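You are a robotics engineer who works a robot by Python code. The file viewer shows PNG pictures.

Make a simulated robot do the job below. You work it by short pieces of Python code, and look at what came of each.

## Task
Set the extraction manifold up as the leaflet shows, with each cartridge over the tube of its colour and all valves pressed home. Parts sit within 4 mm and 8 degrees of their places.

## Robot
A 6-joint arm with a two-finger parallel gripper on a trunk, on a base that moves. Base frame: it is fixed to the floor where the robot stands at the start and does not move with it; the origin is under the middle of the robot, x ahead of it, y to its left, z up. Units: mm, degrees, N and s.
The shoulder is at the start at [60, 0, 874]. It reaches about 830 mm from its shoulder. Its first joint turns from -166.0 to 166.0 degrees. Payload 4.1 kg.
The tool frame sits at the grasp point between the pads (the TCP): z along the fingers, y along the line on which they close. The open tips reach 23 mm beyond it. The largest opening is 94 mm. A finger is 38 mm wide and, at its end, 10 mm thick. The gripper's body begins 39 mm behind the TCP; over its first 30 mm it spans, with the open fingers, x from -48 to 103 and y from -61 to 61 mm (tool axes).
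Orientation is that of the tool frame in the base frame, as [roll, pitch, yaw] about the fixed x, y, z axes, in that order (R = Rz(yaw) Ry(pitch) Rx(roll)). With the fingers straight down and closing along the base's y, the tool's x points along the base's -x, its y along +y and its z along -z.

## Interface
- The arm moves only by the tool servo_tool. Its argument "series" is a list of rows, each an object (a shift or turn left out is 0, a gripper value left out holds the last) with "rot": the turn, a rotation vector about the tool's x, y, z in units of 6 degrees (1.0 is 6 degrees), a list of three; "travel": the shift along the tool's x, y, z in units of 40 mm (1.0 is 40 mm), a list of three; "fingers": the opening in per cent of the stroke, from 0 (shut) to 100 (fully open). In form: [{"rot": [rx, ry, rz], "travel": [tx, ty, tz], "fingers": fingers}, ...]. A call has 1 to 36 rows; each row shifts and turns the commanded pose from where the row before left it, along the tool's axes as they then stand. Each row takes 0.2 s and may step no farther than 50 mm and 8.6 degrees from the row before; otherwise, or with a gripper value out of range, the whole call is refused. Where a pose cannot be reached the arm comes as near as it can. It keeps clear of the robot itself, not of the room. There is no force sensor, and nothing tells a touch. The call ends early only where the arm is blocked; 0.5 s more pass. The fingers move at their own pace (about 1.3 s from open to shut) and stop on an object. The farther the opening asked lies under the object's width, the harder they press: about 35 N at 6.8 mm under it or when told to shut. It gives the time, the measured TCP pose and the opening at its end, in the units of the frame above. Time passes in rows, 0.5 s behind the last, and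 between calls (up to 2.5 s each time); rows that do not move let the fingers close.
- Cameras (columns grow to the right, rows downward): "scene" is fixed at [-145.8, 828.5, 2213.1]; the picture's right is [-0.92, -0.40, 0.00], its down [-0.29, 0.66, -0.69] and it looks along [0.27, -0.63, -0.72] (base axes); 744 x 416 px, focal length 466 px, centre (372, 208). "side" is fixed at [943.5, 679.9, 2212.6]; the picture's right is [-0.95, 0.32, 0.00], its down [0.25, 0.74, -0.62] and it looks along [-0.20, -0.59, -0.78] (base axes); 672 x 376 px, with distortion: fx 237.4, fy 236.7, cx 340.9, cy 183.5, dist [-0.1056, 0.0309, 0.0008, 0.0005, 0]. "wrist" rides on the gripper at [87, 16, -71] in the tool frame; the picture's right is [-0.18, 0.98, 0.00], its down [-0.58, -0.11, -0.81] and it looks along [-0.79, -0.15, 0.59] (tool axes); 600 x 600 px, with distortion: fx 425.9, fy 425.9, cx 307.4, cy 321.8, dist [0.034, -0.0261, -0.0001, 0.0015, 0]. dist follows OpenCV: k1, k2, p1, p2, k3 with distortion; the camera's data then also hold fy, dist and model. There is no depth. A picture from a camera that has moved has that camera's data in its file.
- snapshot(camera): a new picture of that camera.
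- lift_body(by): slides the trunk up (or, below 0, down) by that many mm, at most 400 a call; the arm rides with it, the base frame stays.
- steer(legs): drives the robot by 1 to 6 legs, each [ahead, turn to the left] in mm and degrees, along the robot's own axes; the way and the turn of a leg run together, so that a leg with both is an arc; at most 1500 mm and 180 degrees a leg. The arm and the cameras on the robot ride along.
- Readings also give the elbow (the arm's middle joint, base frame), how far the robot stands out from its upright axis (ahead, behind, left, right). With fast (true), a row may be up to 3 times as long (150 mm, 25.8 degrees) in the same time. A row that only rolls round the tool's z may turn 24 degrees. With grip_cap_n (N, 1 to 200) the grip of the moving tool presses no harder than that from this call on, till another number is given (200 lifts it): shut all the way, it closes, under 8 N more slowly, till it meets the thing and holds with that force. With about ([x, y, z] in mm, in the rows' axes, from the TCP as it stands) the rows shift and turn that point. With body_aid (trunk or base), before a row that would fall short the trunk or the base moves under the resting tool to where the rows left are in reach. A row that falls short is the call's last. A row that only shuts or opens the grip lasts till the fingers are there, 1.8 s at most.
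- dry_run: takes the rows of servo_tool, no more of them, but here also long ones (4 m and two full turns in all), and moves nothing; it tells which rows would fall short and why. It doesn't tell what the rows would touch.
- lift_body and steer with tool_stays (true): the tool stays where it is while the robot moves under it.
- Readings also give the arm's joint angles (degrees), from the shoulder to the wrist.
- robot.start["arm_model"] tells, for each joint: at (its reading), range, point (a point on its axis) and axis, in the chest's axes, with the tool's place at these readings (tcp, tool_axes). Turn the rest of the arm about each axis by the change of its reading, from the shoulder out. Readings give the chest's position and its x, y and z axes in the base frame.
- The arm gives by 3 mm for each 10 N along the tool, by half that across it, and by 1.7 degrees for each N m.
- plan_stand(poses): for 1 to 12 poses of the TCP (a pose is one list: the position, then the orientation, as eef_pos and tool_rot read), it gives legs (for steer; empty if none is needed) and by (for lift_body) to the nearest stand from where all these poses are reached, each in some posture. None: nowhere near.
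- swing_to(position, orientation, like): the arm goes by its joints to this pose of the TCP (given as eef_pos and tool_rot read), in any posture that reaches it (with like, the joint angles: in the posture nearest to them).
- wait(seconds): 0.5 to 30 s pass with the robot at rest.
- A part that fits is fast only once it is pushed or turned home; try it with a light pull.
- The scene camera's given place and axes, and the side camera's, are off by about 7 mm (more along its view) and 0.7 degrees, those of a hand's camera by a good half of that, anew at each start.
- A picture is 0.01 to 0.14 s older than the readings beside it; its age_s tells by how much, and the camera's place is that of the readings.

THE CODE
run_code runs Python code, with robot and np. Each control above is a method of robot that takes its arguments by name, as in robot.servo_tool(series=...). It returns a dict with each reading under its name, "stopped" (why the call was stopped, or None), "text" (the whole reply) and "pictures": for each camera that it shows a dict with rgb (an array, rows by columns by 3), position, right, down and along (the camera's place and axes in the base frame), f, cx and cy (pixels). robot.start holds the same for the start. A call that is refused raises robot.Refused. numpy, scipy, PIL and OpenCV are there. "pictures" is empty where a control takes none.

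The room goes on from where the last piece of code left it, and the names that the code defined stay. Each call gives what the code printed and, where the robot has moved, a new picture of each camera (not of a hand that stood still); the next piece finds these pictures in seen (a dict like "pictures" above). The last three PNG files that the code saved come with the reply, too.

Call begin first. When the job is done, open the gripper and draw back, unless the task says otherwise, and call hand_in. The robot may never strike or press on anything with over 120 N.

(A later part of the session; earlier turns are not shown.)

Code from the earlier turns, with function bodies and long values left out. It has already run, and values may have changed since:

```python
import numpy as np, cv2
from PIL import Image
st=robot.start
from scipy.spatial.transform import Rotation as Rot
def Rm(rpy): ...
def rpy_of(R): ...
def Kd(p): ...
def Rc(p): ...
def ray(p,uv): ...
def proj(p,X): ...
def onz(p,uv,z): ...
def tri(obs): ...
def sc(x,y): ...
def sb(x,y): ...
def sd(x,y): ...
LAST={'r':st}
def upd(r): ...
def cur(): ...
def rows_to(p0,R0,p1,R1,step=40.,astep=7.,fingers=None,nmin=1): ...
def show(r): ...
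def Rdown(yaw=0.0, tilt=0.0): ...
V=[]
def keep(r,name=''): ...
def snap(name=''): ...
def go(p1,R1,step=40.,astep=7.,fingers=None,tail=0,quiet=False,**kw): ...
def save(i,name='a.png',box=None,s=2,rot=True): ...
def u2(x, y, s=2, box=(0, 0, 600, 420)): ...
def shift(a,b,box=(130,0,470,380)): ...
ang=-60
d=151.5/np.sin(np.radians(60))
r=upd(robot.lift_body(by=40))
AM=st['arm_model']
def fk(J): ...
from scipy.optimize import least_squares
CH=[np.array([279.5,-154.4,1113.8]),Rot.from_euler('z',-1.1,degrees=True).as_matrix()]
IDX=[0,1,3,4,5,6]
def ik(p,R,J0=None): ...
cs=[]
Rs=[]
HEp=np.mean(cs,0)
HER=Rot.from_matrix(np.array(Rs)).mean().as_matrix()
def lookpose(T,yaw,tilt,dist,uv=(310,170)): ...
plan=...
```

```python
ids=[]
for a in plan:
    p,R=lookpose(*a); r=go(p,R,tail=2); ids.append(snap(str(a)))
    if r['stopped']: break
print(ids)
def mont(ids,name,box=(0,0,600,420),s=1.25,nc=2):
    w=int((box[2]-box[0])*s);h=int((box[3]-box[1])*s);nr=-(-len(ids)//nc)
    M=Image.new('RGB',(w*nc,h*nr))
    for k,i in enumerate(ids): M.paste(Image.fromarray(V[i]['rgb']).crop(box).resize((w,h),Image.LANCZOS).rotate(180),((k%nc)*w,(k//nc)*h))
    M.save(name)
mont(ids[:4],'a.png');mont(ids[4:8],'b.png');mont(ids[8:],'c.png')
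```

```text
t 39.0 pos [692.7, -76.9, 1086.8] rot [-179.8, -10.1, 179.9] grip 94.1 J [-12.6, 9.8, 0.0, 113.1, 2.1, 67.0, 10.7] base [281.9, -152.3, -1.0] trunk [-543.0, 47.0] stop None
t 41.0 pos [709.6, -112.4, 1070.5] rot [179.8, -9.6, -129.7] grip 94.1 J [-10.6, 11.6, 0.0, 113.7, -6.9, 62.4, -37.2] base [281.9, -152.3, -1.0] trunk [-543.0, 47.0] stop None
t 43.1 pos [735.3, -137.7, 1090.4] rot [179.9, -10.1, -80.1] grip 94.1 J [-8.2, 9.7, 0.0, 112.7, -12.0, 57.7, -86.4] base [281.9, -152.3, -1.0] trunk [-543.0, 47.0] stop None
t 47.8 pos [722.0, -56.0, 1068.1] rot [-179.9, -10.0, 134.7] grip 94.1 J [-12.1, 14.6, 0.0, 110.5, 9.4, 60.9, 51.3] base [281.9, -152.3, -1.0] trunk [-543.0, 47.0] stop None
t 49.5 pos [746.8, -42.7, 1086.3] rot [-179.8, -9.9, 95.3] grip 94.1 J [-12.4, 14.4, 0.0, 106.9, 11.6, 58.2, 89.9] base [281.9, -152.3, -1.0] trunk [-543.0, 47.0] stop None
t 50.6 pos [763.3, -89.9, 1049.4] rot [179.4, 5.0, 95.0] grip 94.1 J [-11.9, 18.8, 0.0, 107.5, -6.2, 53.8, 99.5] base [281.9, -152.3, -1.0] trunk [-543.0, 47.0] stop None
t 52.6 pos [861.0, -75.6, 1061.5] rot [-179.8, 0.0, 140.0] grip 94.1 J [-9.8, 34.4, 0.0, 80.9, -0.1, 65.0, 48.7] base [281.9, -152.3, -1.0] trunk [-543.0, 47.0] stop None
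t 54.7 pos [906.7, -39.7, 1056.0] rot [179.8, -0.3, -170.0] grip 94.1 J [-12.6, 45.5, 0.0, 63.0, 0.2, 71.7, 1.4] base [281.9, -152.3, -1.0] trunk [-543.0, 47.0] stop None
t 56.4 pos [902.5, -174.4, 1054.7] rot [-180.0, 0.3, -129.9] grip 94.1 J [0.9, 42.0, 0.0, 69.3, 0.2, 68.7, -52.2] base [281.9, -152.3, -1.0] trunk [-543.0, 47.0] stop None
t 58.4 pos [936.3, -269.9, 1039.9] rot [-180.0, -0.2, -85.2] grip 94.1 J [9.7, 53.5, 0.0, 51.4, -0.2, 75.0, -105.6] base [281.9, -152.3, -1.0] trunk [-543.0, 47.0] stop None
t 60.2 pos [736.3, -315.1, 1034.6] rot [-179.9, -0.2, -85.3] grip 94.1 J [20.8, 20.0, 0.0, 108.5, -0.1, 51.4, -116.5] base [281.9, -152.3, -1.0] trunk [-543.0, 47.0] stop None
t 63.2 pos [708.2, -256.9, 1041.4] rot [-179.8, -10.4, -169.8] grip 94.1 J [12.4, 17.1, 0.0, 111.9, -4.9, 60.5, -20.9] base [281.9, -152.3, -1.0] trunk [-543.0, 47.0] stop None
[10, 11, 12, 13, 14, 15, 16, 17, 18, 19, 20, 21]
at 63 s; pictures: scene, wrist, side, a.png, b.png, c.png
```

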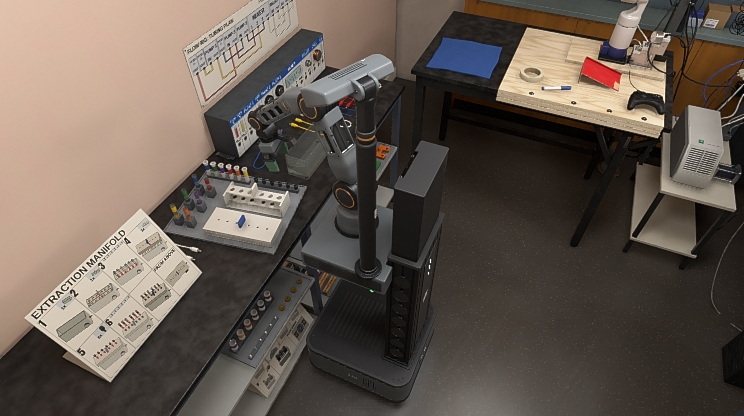

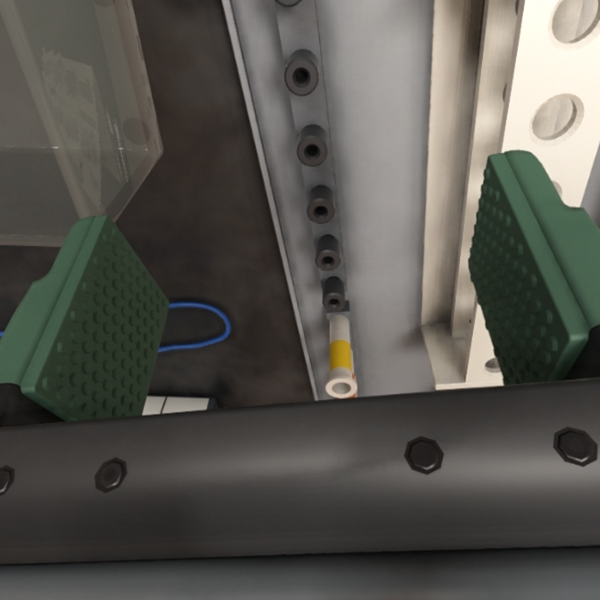

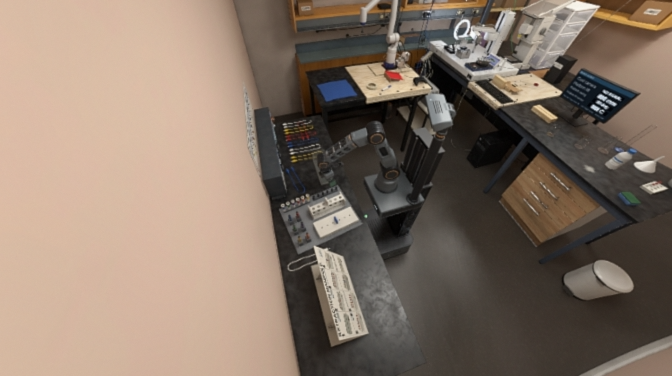

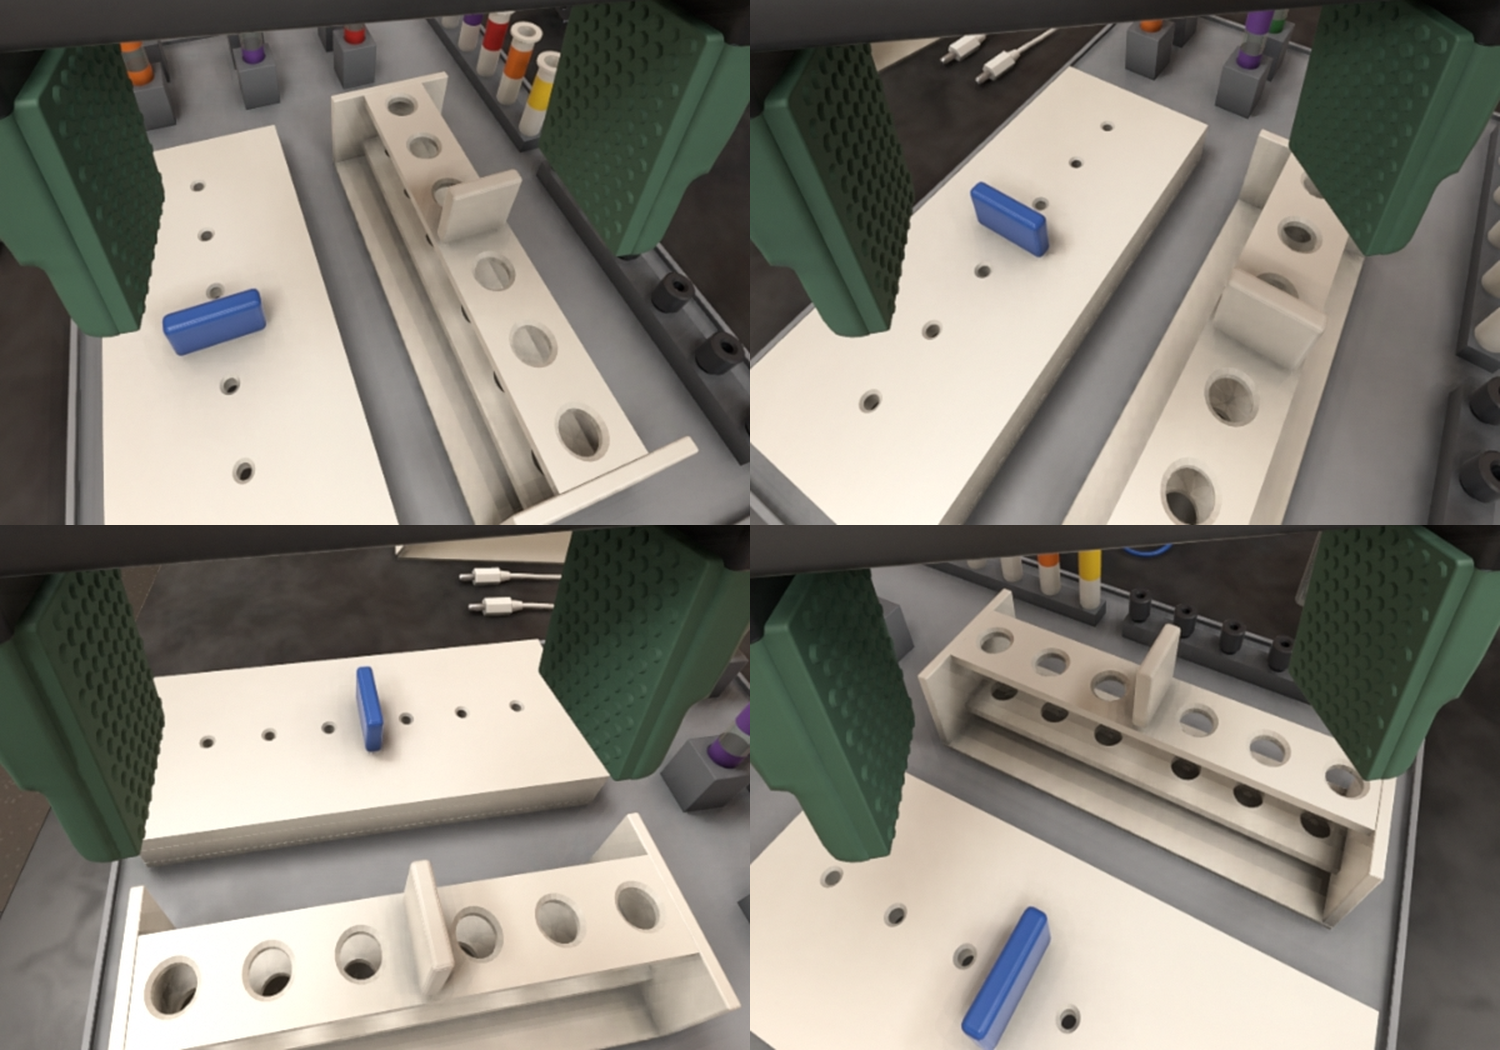

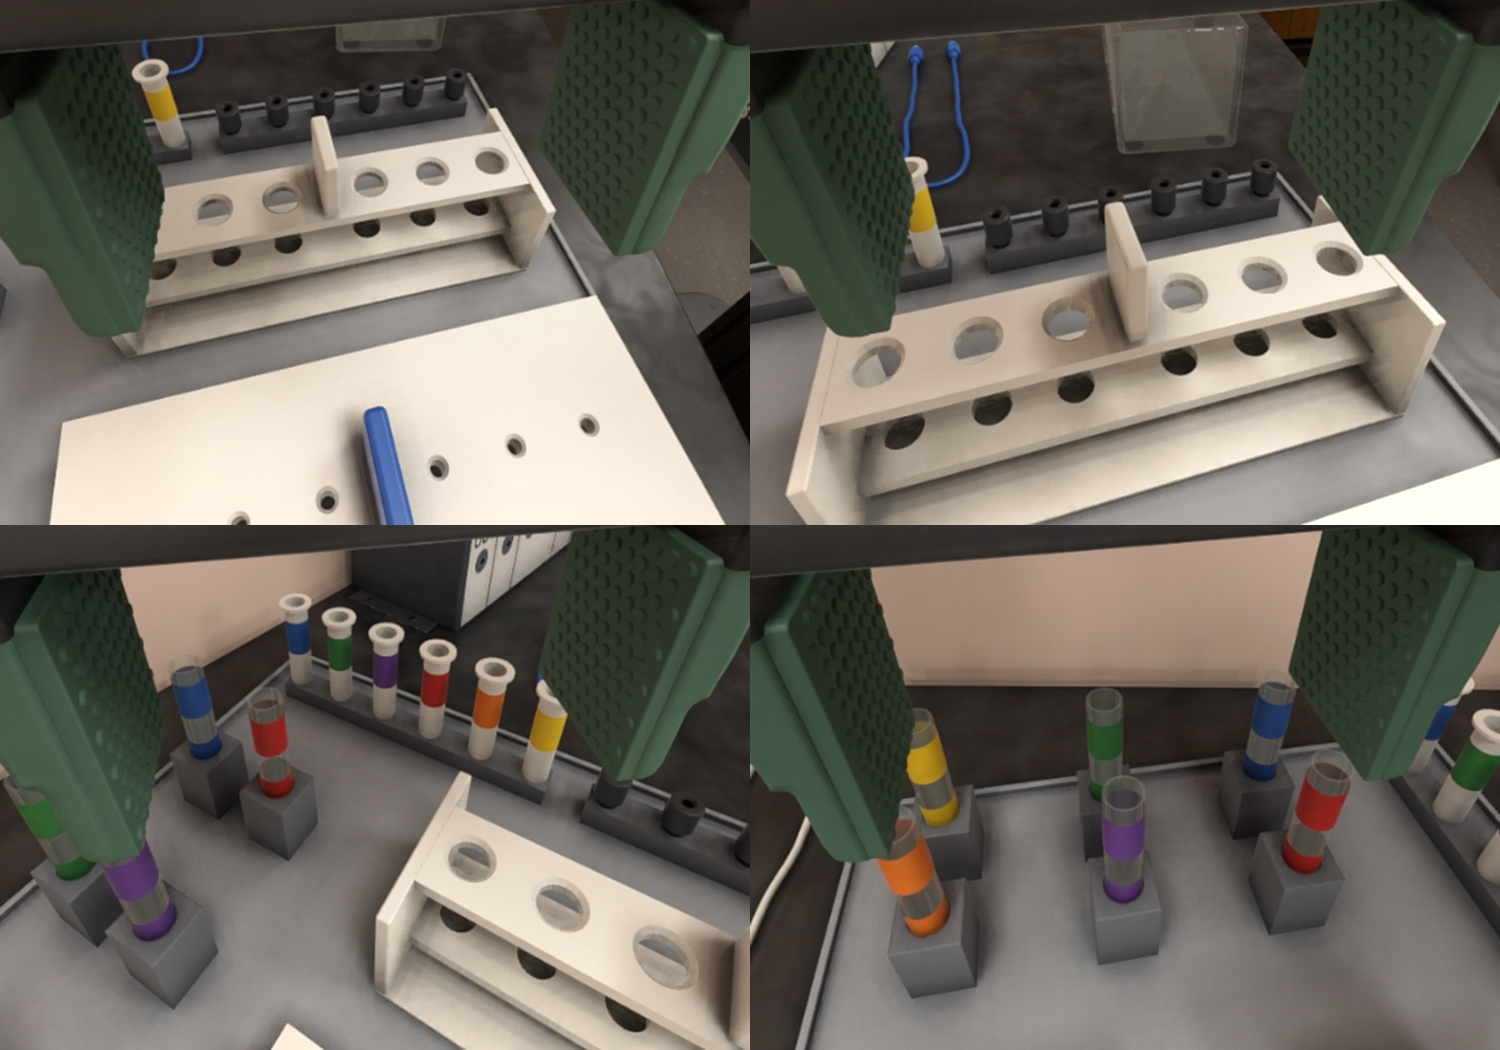

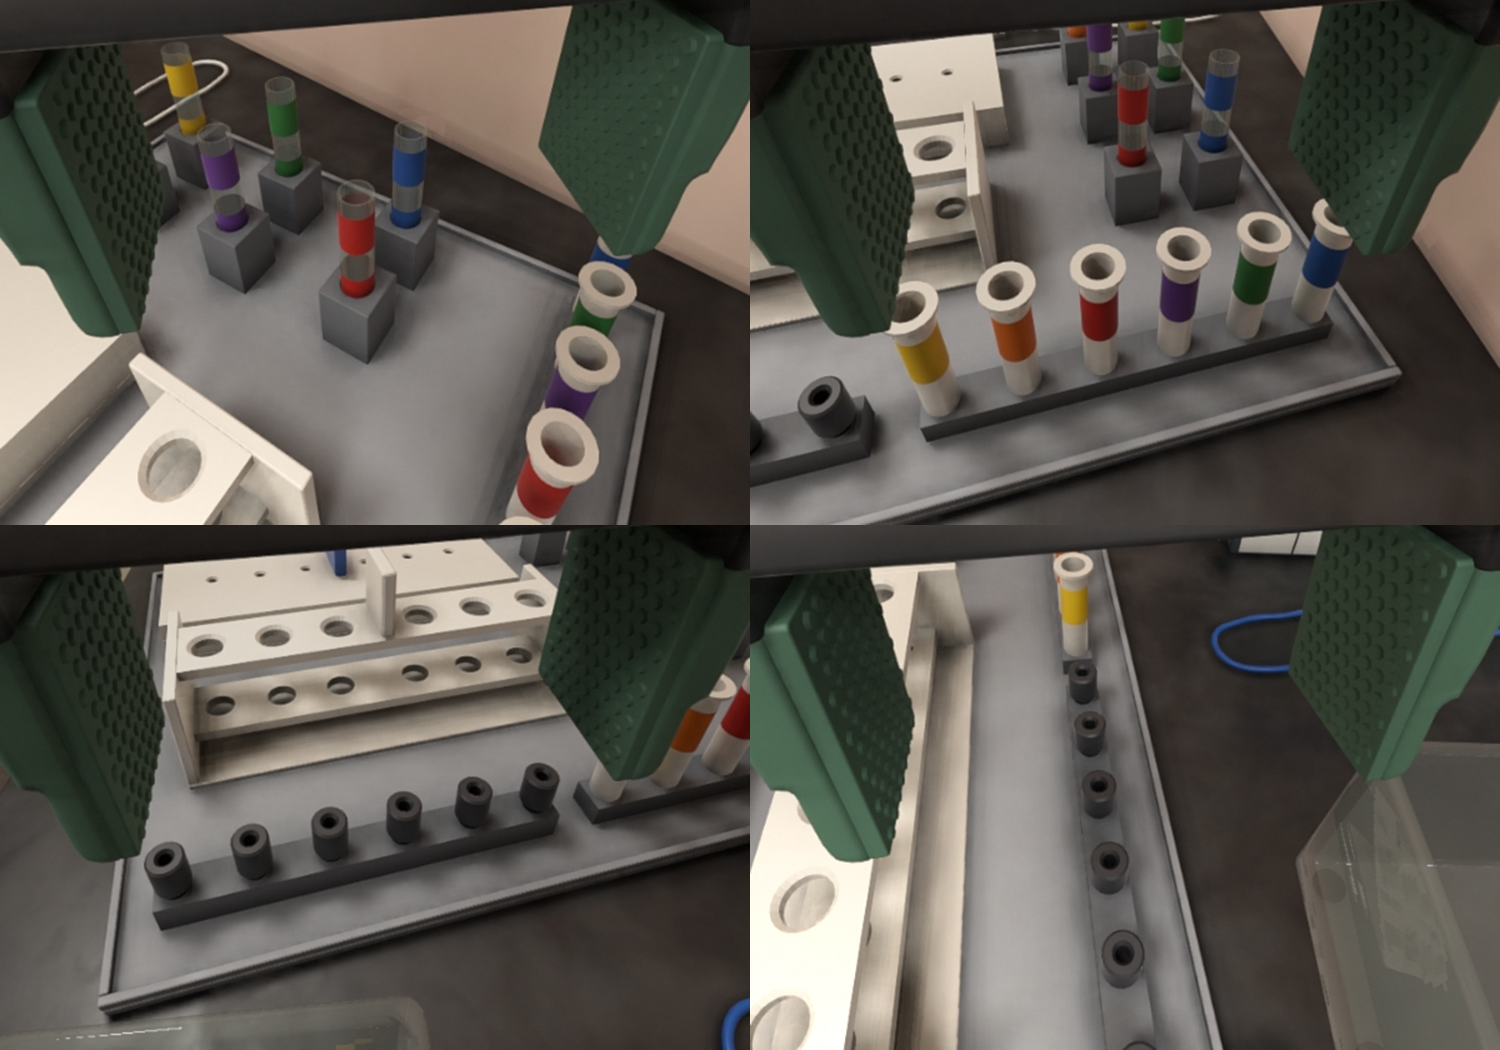

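```python
def um(x,y): return (600-(x%750)/1.25-.5, 420-(y%525)/1.25-.5)
raw={10:dict(L1=(244,471),L2=(230,385),L3=(215,291),L4=(206,235),L5=(197,186),R0=(582,434),R1=(533,345),R2=(494,272),R4=(424,146),R5=(401,106)),
11:dict(L0=(870,401),L1=(931,330),L2=(982,270),L3=(1040,204),L4=(1075,163),L5=(1107,127),R1=(1187,495),R2=(1232,396),R4=(1299,234)),
12:dict(L0=(207,742),L1=(268,735),L2=(328,728),L3=(406,719),L4=(461,713),L5=(516,706),R0=(172,986),R1=(268,969),R2=(360,953),R3=(476,933),R4=(559,918),R5=(638,905)),
13:dict(L5=(831,877),L4=(895,914),L3=(964,956),L2=(1068,1020),R5=(996,640),R4=(1052,662),R3=(1110,686),R2=(1198,719),R1=(1269,748),R0=(1346,780)),
14:dict(L3=(327,500),L2=(438,467),L1=(515,445),L0=(589,424),R4=(214,209),R3=(281,196),R2=(370,182),R1=(432,171),R0=(490,161),W5=(227,107),W4=(277,101),W3=(323,95),W2=(369,88),W1=(414,82),W0=(457,76),C0=(150,69)),
15:dict(R5=(877,361),R4=(977,339),R3=(1067,318),R2=(1184,292),R1=(1263,275),R0=(1339,258),W5=(996,215),W4=(1055,205),W3=(1109,194),W2=(1163,185),W1=(1215,176),W0=(1264,166)),
16:dict(R5=(472,861),R4=(562,906),R3=(665,956),C5=(295,602),C4=(339,616),C3=(386,632),C2=(438,650),C1=(495,670),W4=(688,803),Tb=(187,665),Tr=(265,699)),
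17:dict(Tg=(1104,699),Tp=(1125,793),Tb=(1278,683),Tr=(1331,768),Ty=(918,720)),
18:dict(R5=(173,466),C2=(562,444),C3=(587,352),C4=(606,284),Ty=(176,49),Tg=(280,85),Tp=(215,134),Tb=(411,131),Tr=(356,193)),
19:dict(C1=(1006,284),C2=(1098,265),C3=(1183,248),C4=(1264,232),W5=(820,395),R5=(936,149),L4=(896,78),L5=(947,72),Tr=(1133,68),Tb=(1224,56)),
20:dict(W0=(165,857),W1=(250,837),W2=(329,820),W3=(404,804),W4=(475,789),W5=(542,775),R0=(205,645),R1=(273,635),R2=(337,626),R3=(419,615),R4=(475,607),R5=(530,599),L0=(211,579),L1=(260,574),L2=(305,568),L4=(407,556),L5=(448,551)),
21:dict(W1=(1123,952),W2=(1110,860),W3=(1099,786),W4=(1090,724),W5=(1082,671),C0=(1073,565),R2=(804,901),R1=(780,1026))}
OBS=[(i,n,np.array(um(*q))) for i,d in raw.items() for n,q in d.items()]
HEp0=np.array([87.3,16.2,-71.2]); HER0=HER.copy()
K0,D0=Kd(V[10])
def toolpose(v):
    # mean of the two readings (tool and camera)
    R2=Rc(v)@HER0.T; R=Rot.from_matrix([v['tR'],R2]).mean().as_matrix()
    return (v['tp']+v['position']-R@HEp0)/2, R
def pr(c,R,X):
    Xc=(np.atleast_2d(X)-c)@R; x=Xc[:,0]/Xc[:,2];y=Xc[:,1]/Xc[:,2];r2=x*x+y*y
    k=1+D0[0]*r2+D0[1]*r2*r2
    return np.c_[425.9*(x*k+2*D0[2]*x*y+D0[3]*(r2+2*x*x))+307.4, 425.9*(y*k+D0[2]*(r2+2*y*y)+2*D0[3]*x*y)+321.8]
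def rv(x): return Rot.from_rotvec(np.radians(x)).as_matrix()
def BA(OBS,sig=0.6):
    vs=sorted({o[0] for o in OBS}); names=sorted({o[1] for o in OBS if sum(q[1]==o[1] for q in OBS)>1})
    OBS=[o for o in OBS if o[1] in names]
    X0=np.array([tri([(V[i],uv) for i,m,uv in OBS if m==n])[0] for n in names])
    TP={i:toolpose(V[i]) for i in vs}
    by={i:([names.index(n) for j,n,uv in OBS if j==i],np.array([uv for j,n,uv in OBS if j==i])) for i in vs}
    def unpack(x):
        hp=HEp0+x[:3];hR=HER0@rv(x[3:6]);d=x[6:6+6*len(vs)].reshape(-1,6);X=x[6+6*len(vs):].reshape(-1,3)
        return hp,hR,d,X
    def f(x):
        hp,hR,d,X=unpack(x);res=[]
        for k,i in enumerate(vs):
            p=TP[i][0]+d[k,:3];R=rv(d[k,3:])@TP[i][1]
            res.append(((pr(p+R@hp,R@hR,X[by[i][0]])-by[i][1])/sig).ravel())
        return np.r_[np.concatenate(res),(d[:,:3]/.5).ravel(),(d[:,3:]/.08).ravel(),x[:3]/4,x[3:6]/.5]
    s=least_squares(f,np.r_[np.zeros(6+6*len(vs)),X0.ravel()],loss='soft_l1',f_scale=2)
    hp,hR,d,X=unpack(s.x); cov=np.linalg.inv(s.jac.T@s.jac)
    print('he',s.x[:6],'sd',np.sqrt(np.diag(cov))[:6],'rms px',np.sqrt(np.mean(s.fun[:2*len(OBS)]**2))*sig,'pose rms',d.std(0))
    poses={i:(TP[i][0]+d[k,:3],rv(d[k,3:])@TP[i][1]) for k,i in enumerate(vs)}
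    return hp,hR,poses,dict(zip(names,X))
hp,hR,poses,PT=BA(OBS)
for n in PT: print(n,PT[n])
```

```text
he [-4.5  -0.01  2.58  0.26  0.47  0.05] sd [0.42 0.53 1.97 0.09 0.11 0.09] rms px 6.959802265028452 pose rms [1.72 0.32 2.13 0.04 0.03 0.33]
C0 [ 865.22 -238.75  943.87]
C1 [ 897.64 -229.92  947.11]
C2 [ 931.11 -225.13  947.17]
C3 [ 964.77 -219.79  947.27]
C4 [ 998.27 -214.7   946.7 ]
L0 [644.49 -31.76 903.53]
L1 [679.83 -26.22 902.99]
L2 [715.01 -20.45 902.92]
L3 [762.84 -13.07 902.56]
L4 [798.02  -7.78 902.69]
L5 [833.65  -1.98 902.41]
R0 [ 662.97 -160.44  934.01]
R1 [ 698.19 -154.72  934.29]
R2 [ 733.96 -149.56  934.56]
R3 [ 782.27 -142.59  934.06]
R4 [ 816.96 -136.85  934.3 ]
R5 [ 852.68 -131.72  933.54]
Tb [1006.19 -112.59  967.97]
Tg [994.42 -33.96 969.18]
Tp [944.87 -42.19 968.99]
Tr [ 956.97 -119.97  968.29]
Ty [981.35  42.23 970.47]
W0 [ 657.42 -266.79  905.82]
W1 [ 691.46 -261.07  906.15]
W2 [ 724.78 -256.61  906.27]
W3 [ 758.11 -251.82  906.15]
W4 [ 791.1  -246.72  905.61]
W5 [ 824.49 -241.83  906.08]
at 63 s; pictures: none, as the robot has not moved
```

```python
def cam(i):
    p,R=poses[i] if i in poses else toolpose(V[i]); return p+R@hp,R@hR
for i,n,uv in OBS:
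    if n in PT:
        e=pr(*cam(i),PT[n])[0]-uv
        if np.linalg.norm(e)>1.5: print(i,n,e)
```

```text
21 W1 [-0.17 -8.39]
21 W2 [ 0.51 -3.83]
21 W4 [ 2.32 -0.49]
21 W5 [2.57 0.15]
21 R2 [-3.47 71.62]
21 R1 [-1.65 84.29]
at 63 s; pictures: none, as the robot has not moved
```

```python
raw[21]['R0']=raw[21]['R1'];raw[21]['R1']=raw[21].pop('R2')
OBS=[(i,n,np.array(um(*q))) for i,d in raw.items() for n,q in d.items()]
hp,hR,poses,PT=BA(OBS)
for i,n,uv in OBS:
    if n in PT:
        e=pr(*cam(i),PT[n])[0]-uv
        if np.linalg.norm(e)>1.2: print(i,n,e)
for n in PT: print(n,PT[n])
def ortho(i,c0,z,w,h,s=6,ang=0,cp=None):
    # top view of plane z round c0; right = -y, up = +x (turned by ang)
    xs=(np.arange(int(w*s))+.5)/s-w/2; ys=(np.arange(int(h*s))+.5)/s-h/2
    A,B=np.meshgrid(xs,ys); a=np.radians(ang); ex=np.array([np.cos(a),np.sin(a)]); ey=np.array([-np.sin(a),np.cos(a)])
    XY=np.array(c0[:2])+(-B)[...,None]*ex+(-A)[...,None]*ey
    X=np.dstack([XY,np.full(A.shape,z)]).reshape(-1,3)
    uv=pr(*(cp or cam(i)),X).reshape(A.shape+(2,)).astype(np.float32)
    return cv2.remap(V[i]['rgb'],uv[...,0],uv[...,1],cv2.INTER_CUBIC)
T=[ortho(i,PT[n],PT[n][2],30,30,10) for i,n in [(12,'R0'),(10,'R0'),(15,'R3'),(13,'R2'),(13,'L2'),(11,'L0'),(14,'L3'),(12,'L1'),(20,'W0'),(21,'W1'),(19,'W5'),(15,'W5'),(19,'C1'),(18,'C2'),(16,'C1'),(17,'Tp')]]
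Image.fromarray(np.vstack([np.hstack(T[k:k+4]) for k in range(0,16,4)])).save('a.png')
```

```text
he [-4.89  0.98  5.04  0.36  0.33 -0.15] sd [0.4  0.5  1.86 0.08 0.11 0.08] rms px 0.4369724269491246 pose rms [0.37 0.28 0.35 0.02 0.03 0.04]
11 R1 [-1.18  0.41]
19 R5 [1.33 0.37]
21 R1 [-1.18  0.72]
21 R0 [ 0.95 -2.13]
C0 [ 863.96 -234.72  944.21]
C1 [ 897.74 -229.59  944.21]
C2 [ 931.23 -224.76  944.32]
C3 [ 964.9  -219.4   944.46]
C4 [ 998.39 -214.3   943.99]
L0 [644.06 -31.78 899.36]
L1 [679.6  -26.2  898.91]
L2 [714.93 -20.39 898.92]
L3 [762.95 -12.93 898.64]
L4 [798.18  -7.55 898.86]
L5 [833.82  -1.71 898.68]
R0 [ 663.14 -161.15  930.54]
R1 [ 698.3  -155.18  930.87]
R2 [ 734.27 -150.05  931.09]
R3 [ 782.37 -142.7   930.68]
R4 [ 817.19 -136.87  930.98]
R5 [ 852.83 -131.57  930.41]
Tb [1006.21 -112.1   965.03]
Tg [994.55 -33.37 965.78]
Tp [944.98 -41.65 965.57]
Tr [ 957.   -119.54  965.34]
Ty [981.59  43.08 966.62]
W0 [ 657.06 -267.11  902.33]
W1 [ 690.49 -261.59  902.31]
W2 [ 723.99 -256.57  902.22]
W3 [ 757.62 -251.36  902.07]
W4 [ 790.94 -246.28  902.25]
W5 [ 824.59 -241.19  902.6 ]
at 63 s; pictures: a.png
```

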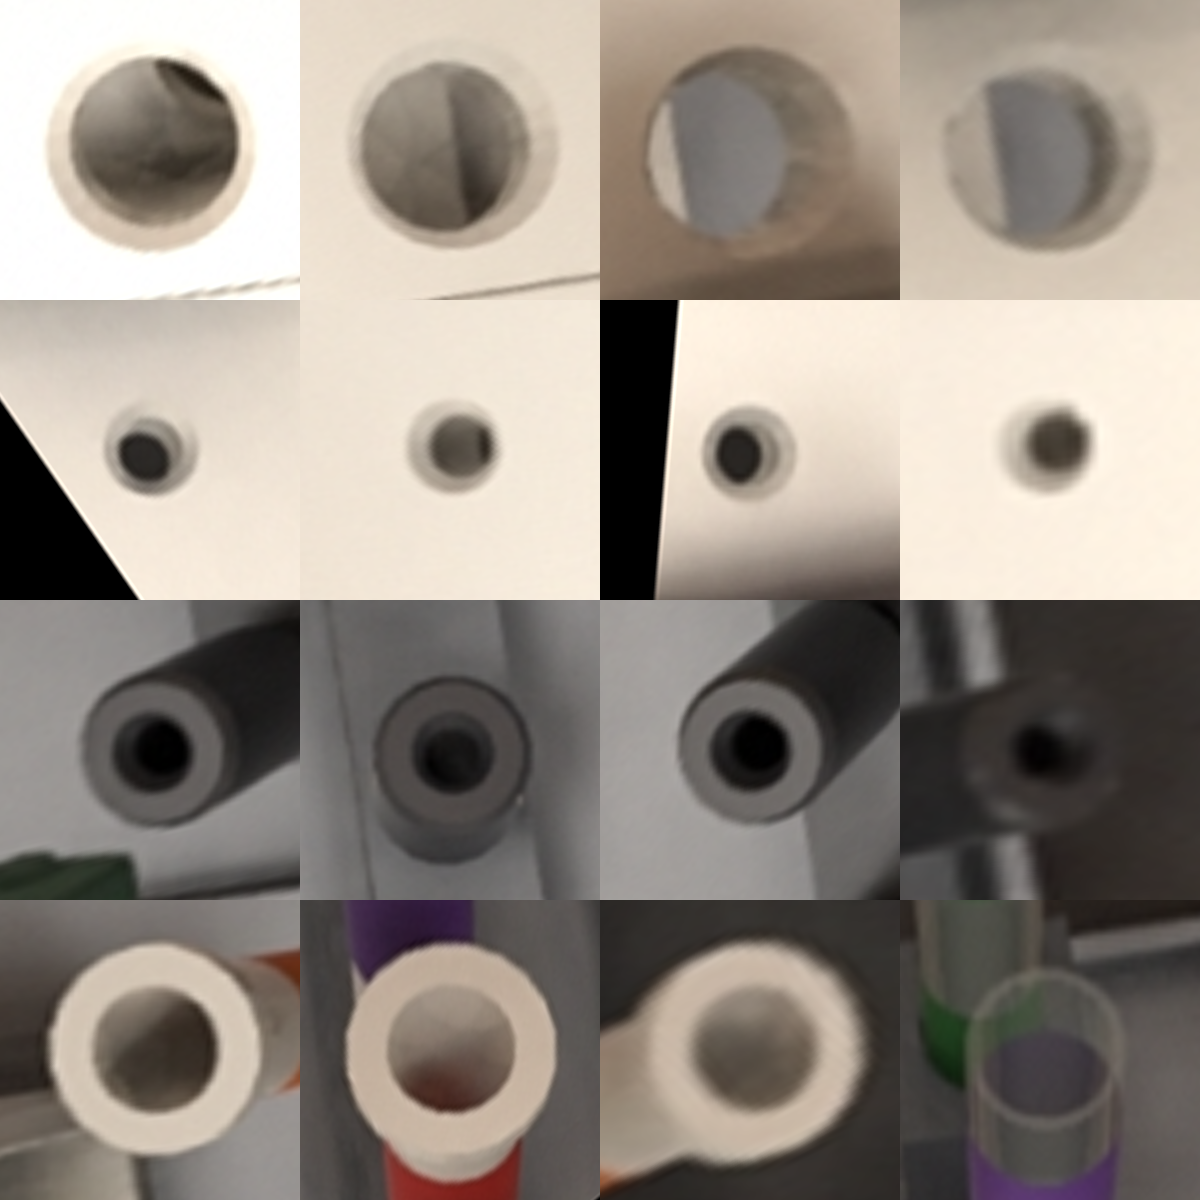

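```python
from PIL import ImageDraw
def plane_view(i,O,eu,ev,ur,vr,s=6,cp=None,grid=10,gain=1.,img=None):
    # picture of the plane O+u*eu+v*ev ; u to the right, v up
    us=ur[0]+(np.arange(int((ur[1]-ur[0])*s))+.5)/s; vs=vr[1]-(np.arange(int((vr[1]-vr[0])*s))+.5)/s
    A,B=np.meshgrid(us,vs); X=(np.array(O,float)+A[...,None]*np.array(eu,float)+B[...,None]*np.array(ev,float)).reshape(-1,3)
    uv=pr(*(cp or cam(i)),X).reshape(A.shape+(2,)).astype(np.float32)
    out=cv2.remap(V[i]['rgb'] if img is None else img,uv[...,0],uv[...,1],cv2.INTER_CUBIC)
    if gain!=1: out=np.clip(out.astype(float)*gain,0,255).astype(np.uint8)
    im=Image.fromarray(out)
    if grid:
        d=ImageDraw.Draw(im)
        for u in np.arange(np.ceil(ur[0]/grid)*grid,ur[1],grid):
            x=(u-ur[0])*s; d.line([x,0,x,8],fill=(0,255,255)); d.text((x+2,8),'%d'%u,fill=(0,255,255))
            for v in np.arange(np.ceil(vr[0]/grid)*grid,vr[1],grid):
                y=(vr[1]-v)*s; d.line([x-2,y,x+2,y],fill=(0,255,255)); d.line([x,y-2,x,y+2],fill=(0,255,255))
        for v in np.arange(np.ceil(vr[0]/grid)*grid,vr[1],grid):
            y=(vr[1]-v)*s; d.text((2,y-5),'%d'%v,fill=(0,255,255))
    return im
def side_view(i,X,zr,w=20,s=8,**k):
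    c,_=k.get('cp') or cam(i); d=np.array(X[:2])-c[:2]; d/=np.linalg.norm(d)
    return plane_view(i,[X[0],X[1],0],[d[1],-d[0],0],[0,0,1],(-w,w),zr,s,**k)
def hcat(ims,name=None):
    M=Image.new('RGB',(sum(m.width for m in ims),max(m.height for m in ims)));x=0
    for m in ims: M.paste(m,(x,0));x+=m.width
    if name: M.save(name)
    return M
def vcat(ims,name=None):
    M=Image.new('RGB',(max(m.width for m in ims),sum(m.height for m in ims)));y=0
    for m in ims: M.paste(m,(0,y));y+=m.height
    if name: M.save(name)
    return M
hcat([side_view(20,PT['W2'],(850,985)),side_view(19,PT['C2'],(850,985)),side_view(19,PT['Tr'],(850,985)),side_view(18,PT['Tg'],(850,985))],'a.png')
er=np.array([np.cos(np.radians(9)),np.sin(np.radians(9)),0]); en=np.array([-er[1],er[0],0]); ez=np.array([0,0,1.])
RC=np.mean([PT['R%d'%k] for k in range(6)],0); LC=np.mean([PT['L%d'%k] for k in range(6)],0); print(RC,LC)
vcat([plane_view(i,[RC[0],RC[1],0],er,ez,(-135,135),(850,975),5) for i in (15,20)],'b.png')
vcat([plane_view(i,RC,er,en,(-135,135),(-50,50),5) for i in (12,10)]+[plane_view(12,LC,er,en,(-145,145),(-70,70),4)],'c.png')
```

```text
[ 758.02 -146.25  930.76] [738.93 -16.76 898.89]
at 63 s; pictures: a.png, b.png, c.png
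```

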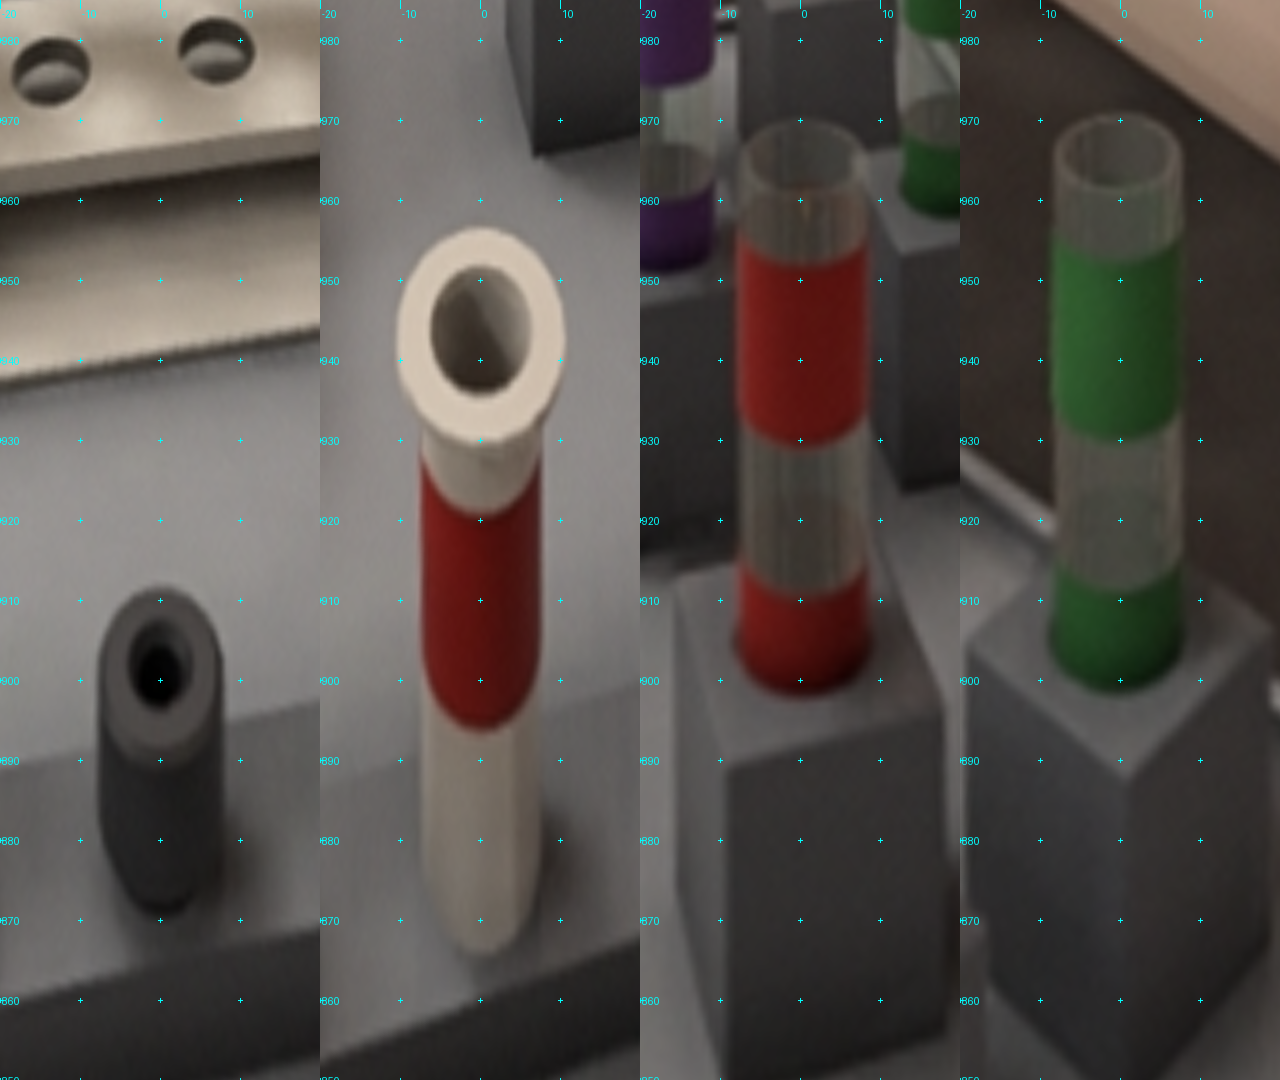

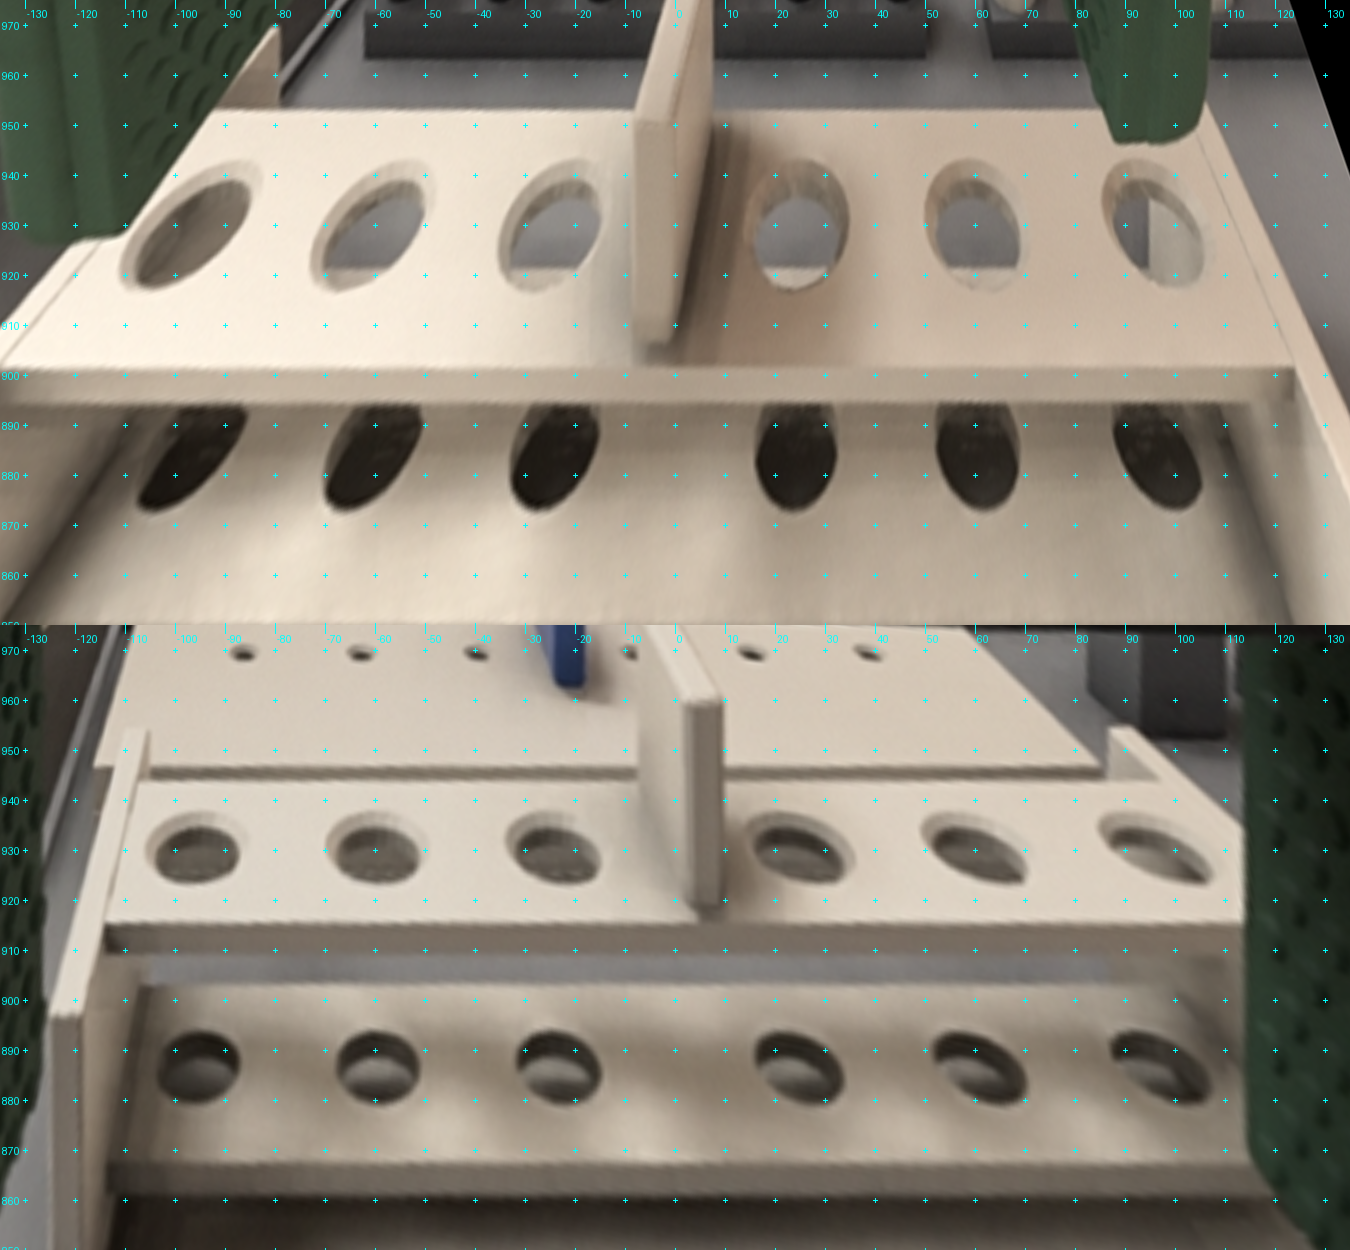

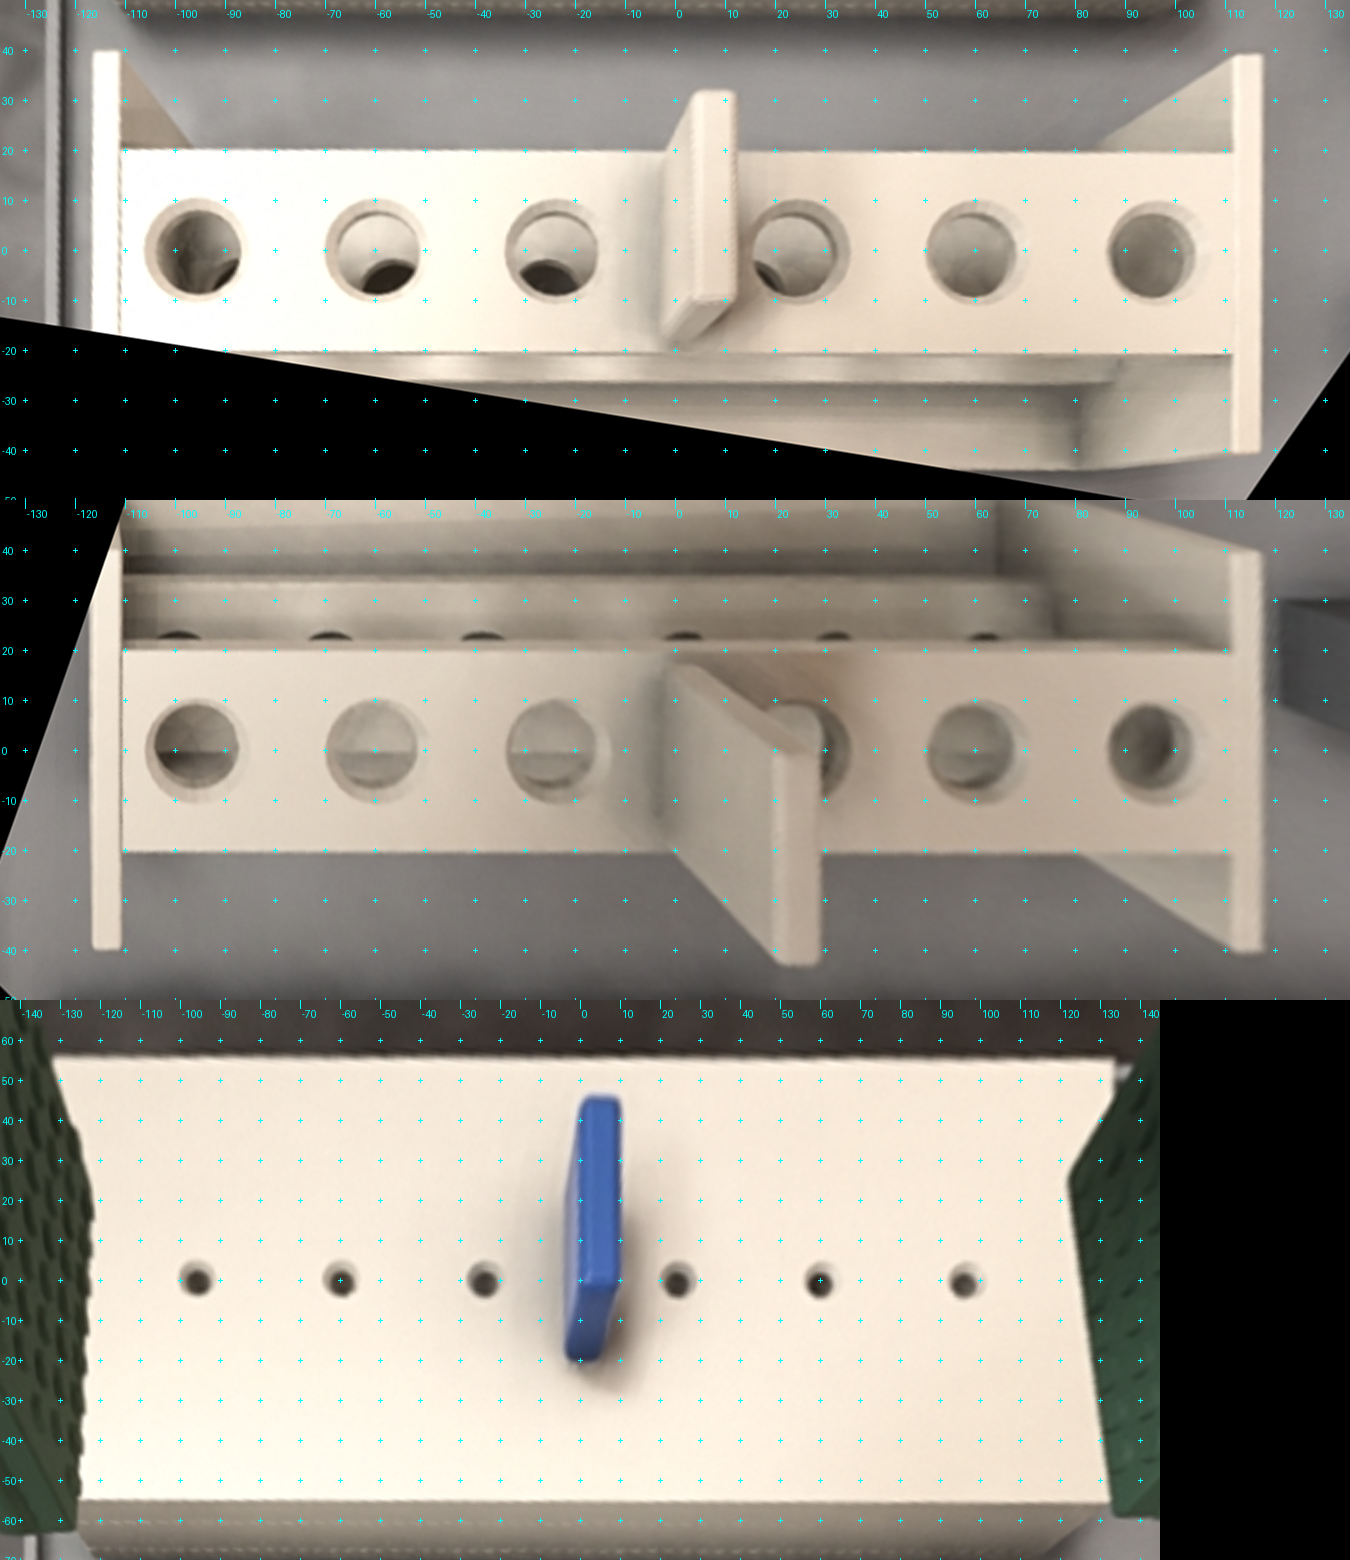

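```python
TC=np.array([705,-475,920.])
plan=[(TC+[0,100,0],0,-15,300),(TC,0,-15,320),(TC+[0,-80,0],-10,-15,300),(TC,-60,-15,320),(TC,-100,-15,320),(TC,60,-10,320),(TC+[0,60,0],100,0,330),(TC+[0,40,0],-10,25,300)]
for a in plan:
    p,R=lookpose(*a); print(a,p.round(),ik(p,R))
```

```text
(array([ 705., -375.,  920.]), 0, -15, 300) [ 675. -362. 1111.] (array([ 27.3,  15.5,   0. , 101.9,  -7.3,  75.9, -25.8]), 0.0)
(array([ 705., -475.,  920.]), 0, -15, 320) [ 669. -460. 1130.] (array([ 38. ,  23.1,   0. ,  87.7,  -9.5,  81. , -36.6]), 0.0)
(array([ 705., -555.,  920.]), -10, -15, 300) [ 678. -537. 1111.] (array([ 44.3,  36.3,   0. ,  70.4,  -8.7,  85.7, -33.9]), 0.0)
(array([ 705., -475.,  920.]), -60, -15, 320) [ 700. -437. 1130.] (array([38.8, 26.1,  0. , 83.3,  5.1, 84.8, 19. ]), 0.0)
(array([ 705., -475.,  920.]), -100, -15, 320) [ 726. -442. 1130.] (array([40.2, 26.7,  0. , 82.3, 13. , 79.2, 55.4]), 0.0)
(array([ 705., -475.,  920.]), 60, -10, 320) [ 665. -515. 1126.] (array([  43.1,   21.8,    0. ,   89.7,  -10.6,   66.3, -100.2]), 0.0)
(array([ 705., -415.,  920.]), 100, 0, 330) [ 706. -511. 1122.] (array([  43. ,   28.3,    0. ,   80.3,   -0. ,   71.4, -144.1]), 0.0)
(array([ 705., -435.,  920.]), -10, 25, 300) [ 564. -397. 1047.] (array([ 55.5,  -3.6,   0. , 140.3,  36.7,  30.9, -76.4]), 0.0)
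at 63 s; pictures: none, as the robot has not moved
```

```python
ids=[]
go([700,-300,1120],Rdown(0,-15),quiet=True)
for a in plan[:-1]:
    p,R=lookpose(*a); r=go(p,R,tail=2); ids.append(snap(str(a)))
    if r['stopped']: break
print(ids)
mont(ids[:4],'a.png');mont(ids[4:],'b.png')
for a in [([860,-170,920],10,35,300,(310,90)),([800,-150,915],60,35,300,(310,90))]:
    p,R=lookpose(*a); print(p,ik(p,R,V[11]['J']))
```

```text
t 65.1 pos [674.5, -361.3, 1109.9] rot [-179.8, -15.0, 179.7] grip 94.1 J [27.3, 15.3, 0.0, 102.1, -7.4, 75.9, -25.5] base [281.9, -152.3, -1.0] trunk [-543.0, 47.0] stop None
t 66.2 pos [668.6, -462.7, 1131.0] rot [-180.0, -15.0, -179.8] grip 94.1 J [38.3, 23.2, 0.0, 87.0, -9.6, 81.5, -37.2] base [281.9, -152.3, -1.0] trunk [-543.0, 47.0] stop None
t 67.2 pos [679.6, -537.6, 1109.9] rot [-179.8, -14.9, 169.9] grip 94.1 J [44.3, 36.2, 0.0, 70.2, -8.7, 85.8, -33.8] base [281.9, -152.3, -1.0] trunk [-543.0, 47.0] stop None
t 69.2 pos [699.6, -434.8, 1131.2] rot [-179.9, -15.1, 120.0] grip 94.1 J [38.8, 25.6, 0.0, 83.4, 5.0, 85.2, 19.1] base [281.9, -152.3, -1.0] trunk [-543.0, 47.0] stop None
t 71.1 pos [726.9, -443.8, 1130.1] rot [179.9, -15.3, 80.1] grip 94.1 J [40.4, 26.8, 0.0, 81.7, 13.3, 79.8, 55.0] base [281.9, -152.3, -1.0] trunk [-543.0, 47.0] stop None
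t 76.2 pos [664.8, -514.7, 1124.9] rot [-179.9, -9.9, -120.3] grip 94.1 J [43.3, 21.6, 0.0, 89.7, -10.6, 66.6, -100.1] base [281.9, -152.3, -1.0] trunk [-543.0, 47.0] stop None
t 77.9 pos [705.2, -509.5, 1122.2] rot [180.0, 0.1, -79.7] grip 94.1 J [43.0, 27.8, 0.0, 80.5, 0.0, 71.8, -144.5] base [281.9, -152.3, -1.0] trunk [-543.0, 47.0] stop None
[22, 23, 24, 25, 26, 27, 28]
[ 715.43 -190.12 1062.08] (array([  9.6,  -2.3,   0. , 139. ,  49.8,  15.4, -66. ]), 0.0)
[ 722.49 -273.68 1057.08] (array([  30.7,   15.7,    0. ,  117.2,   43.1,   57. , -119.2]), 0.0)
at 78 s; pictures: scene, wrist, side, a.png, b.png
```

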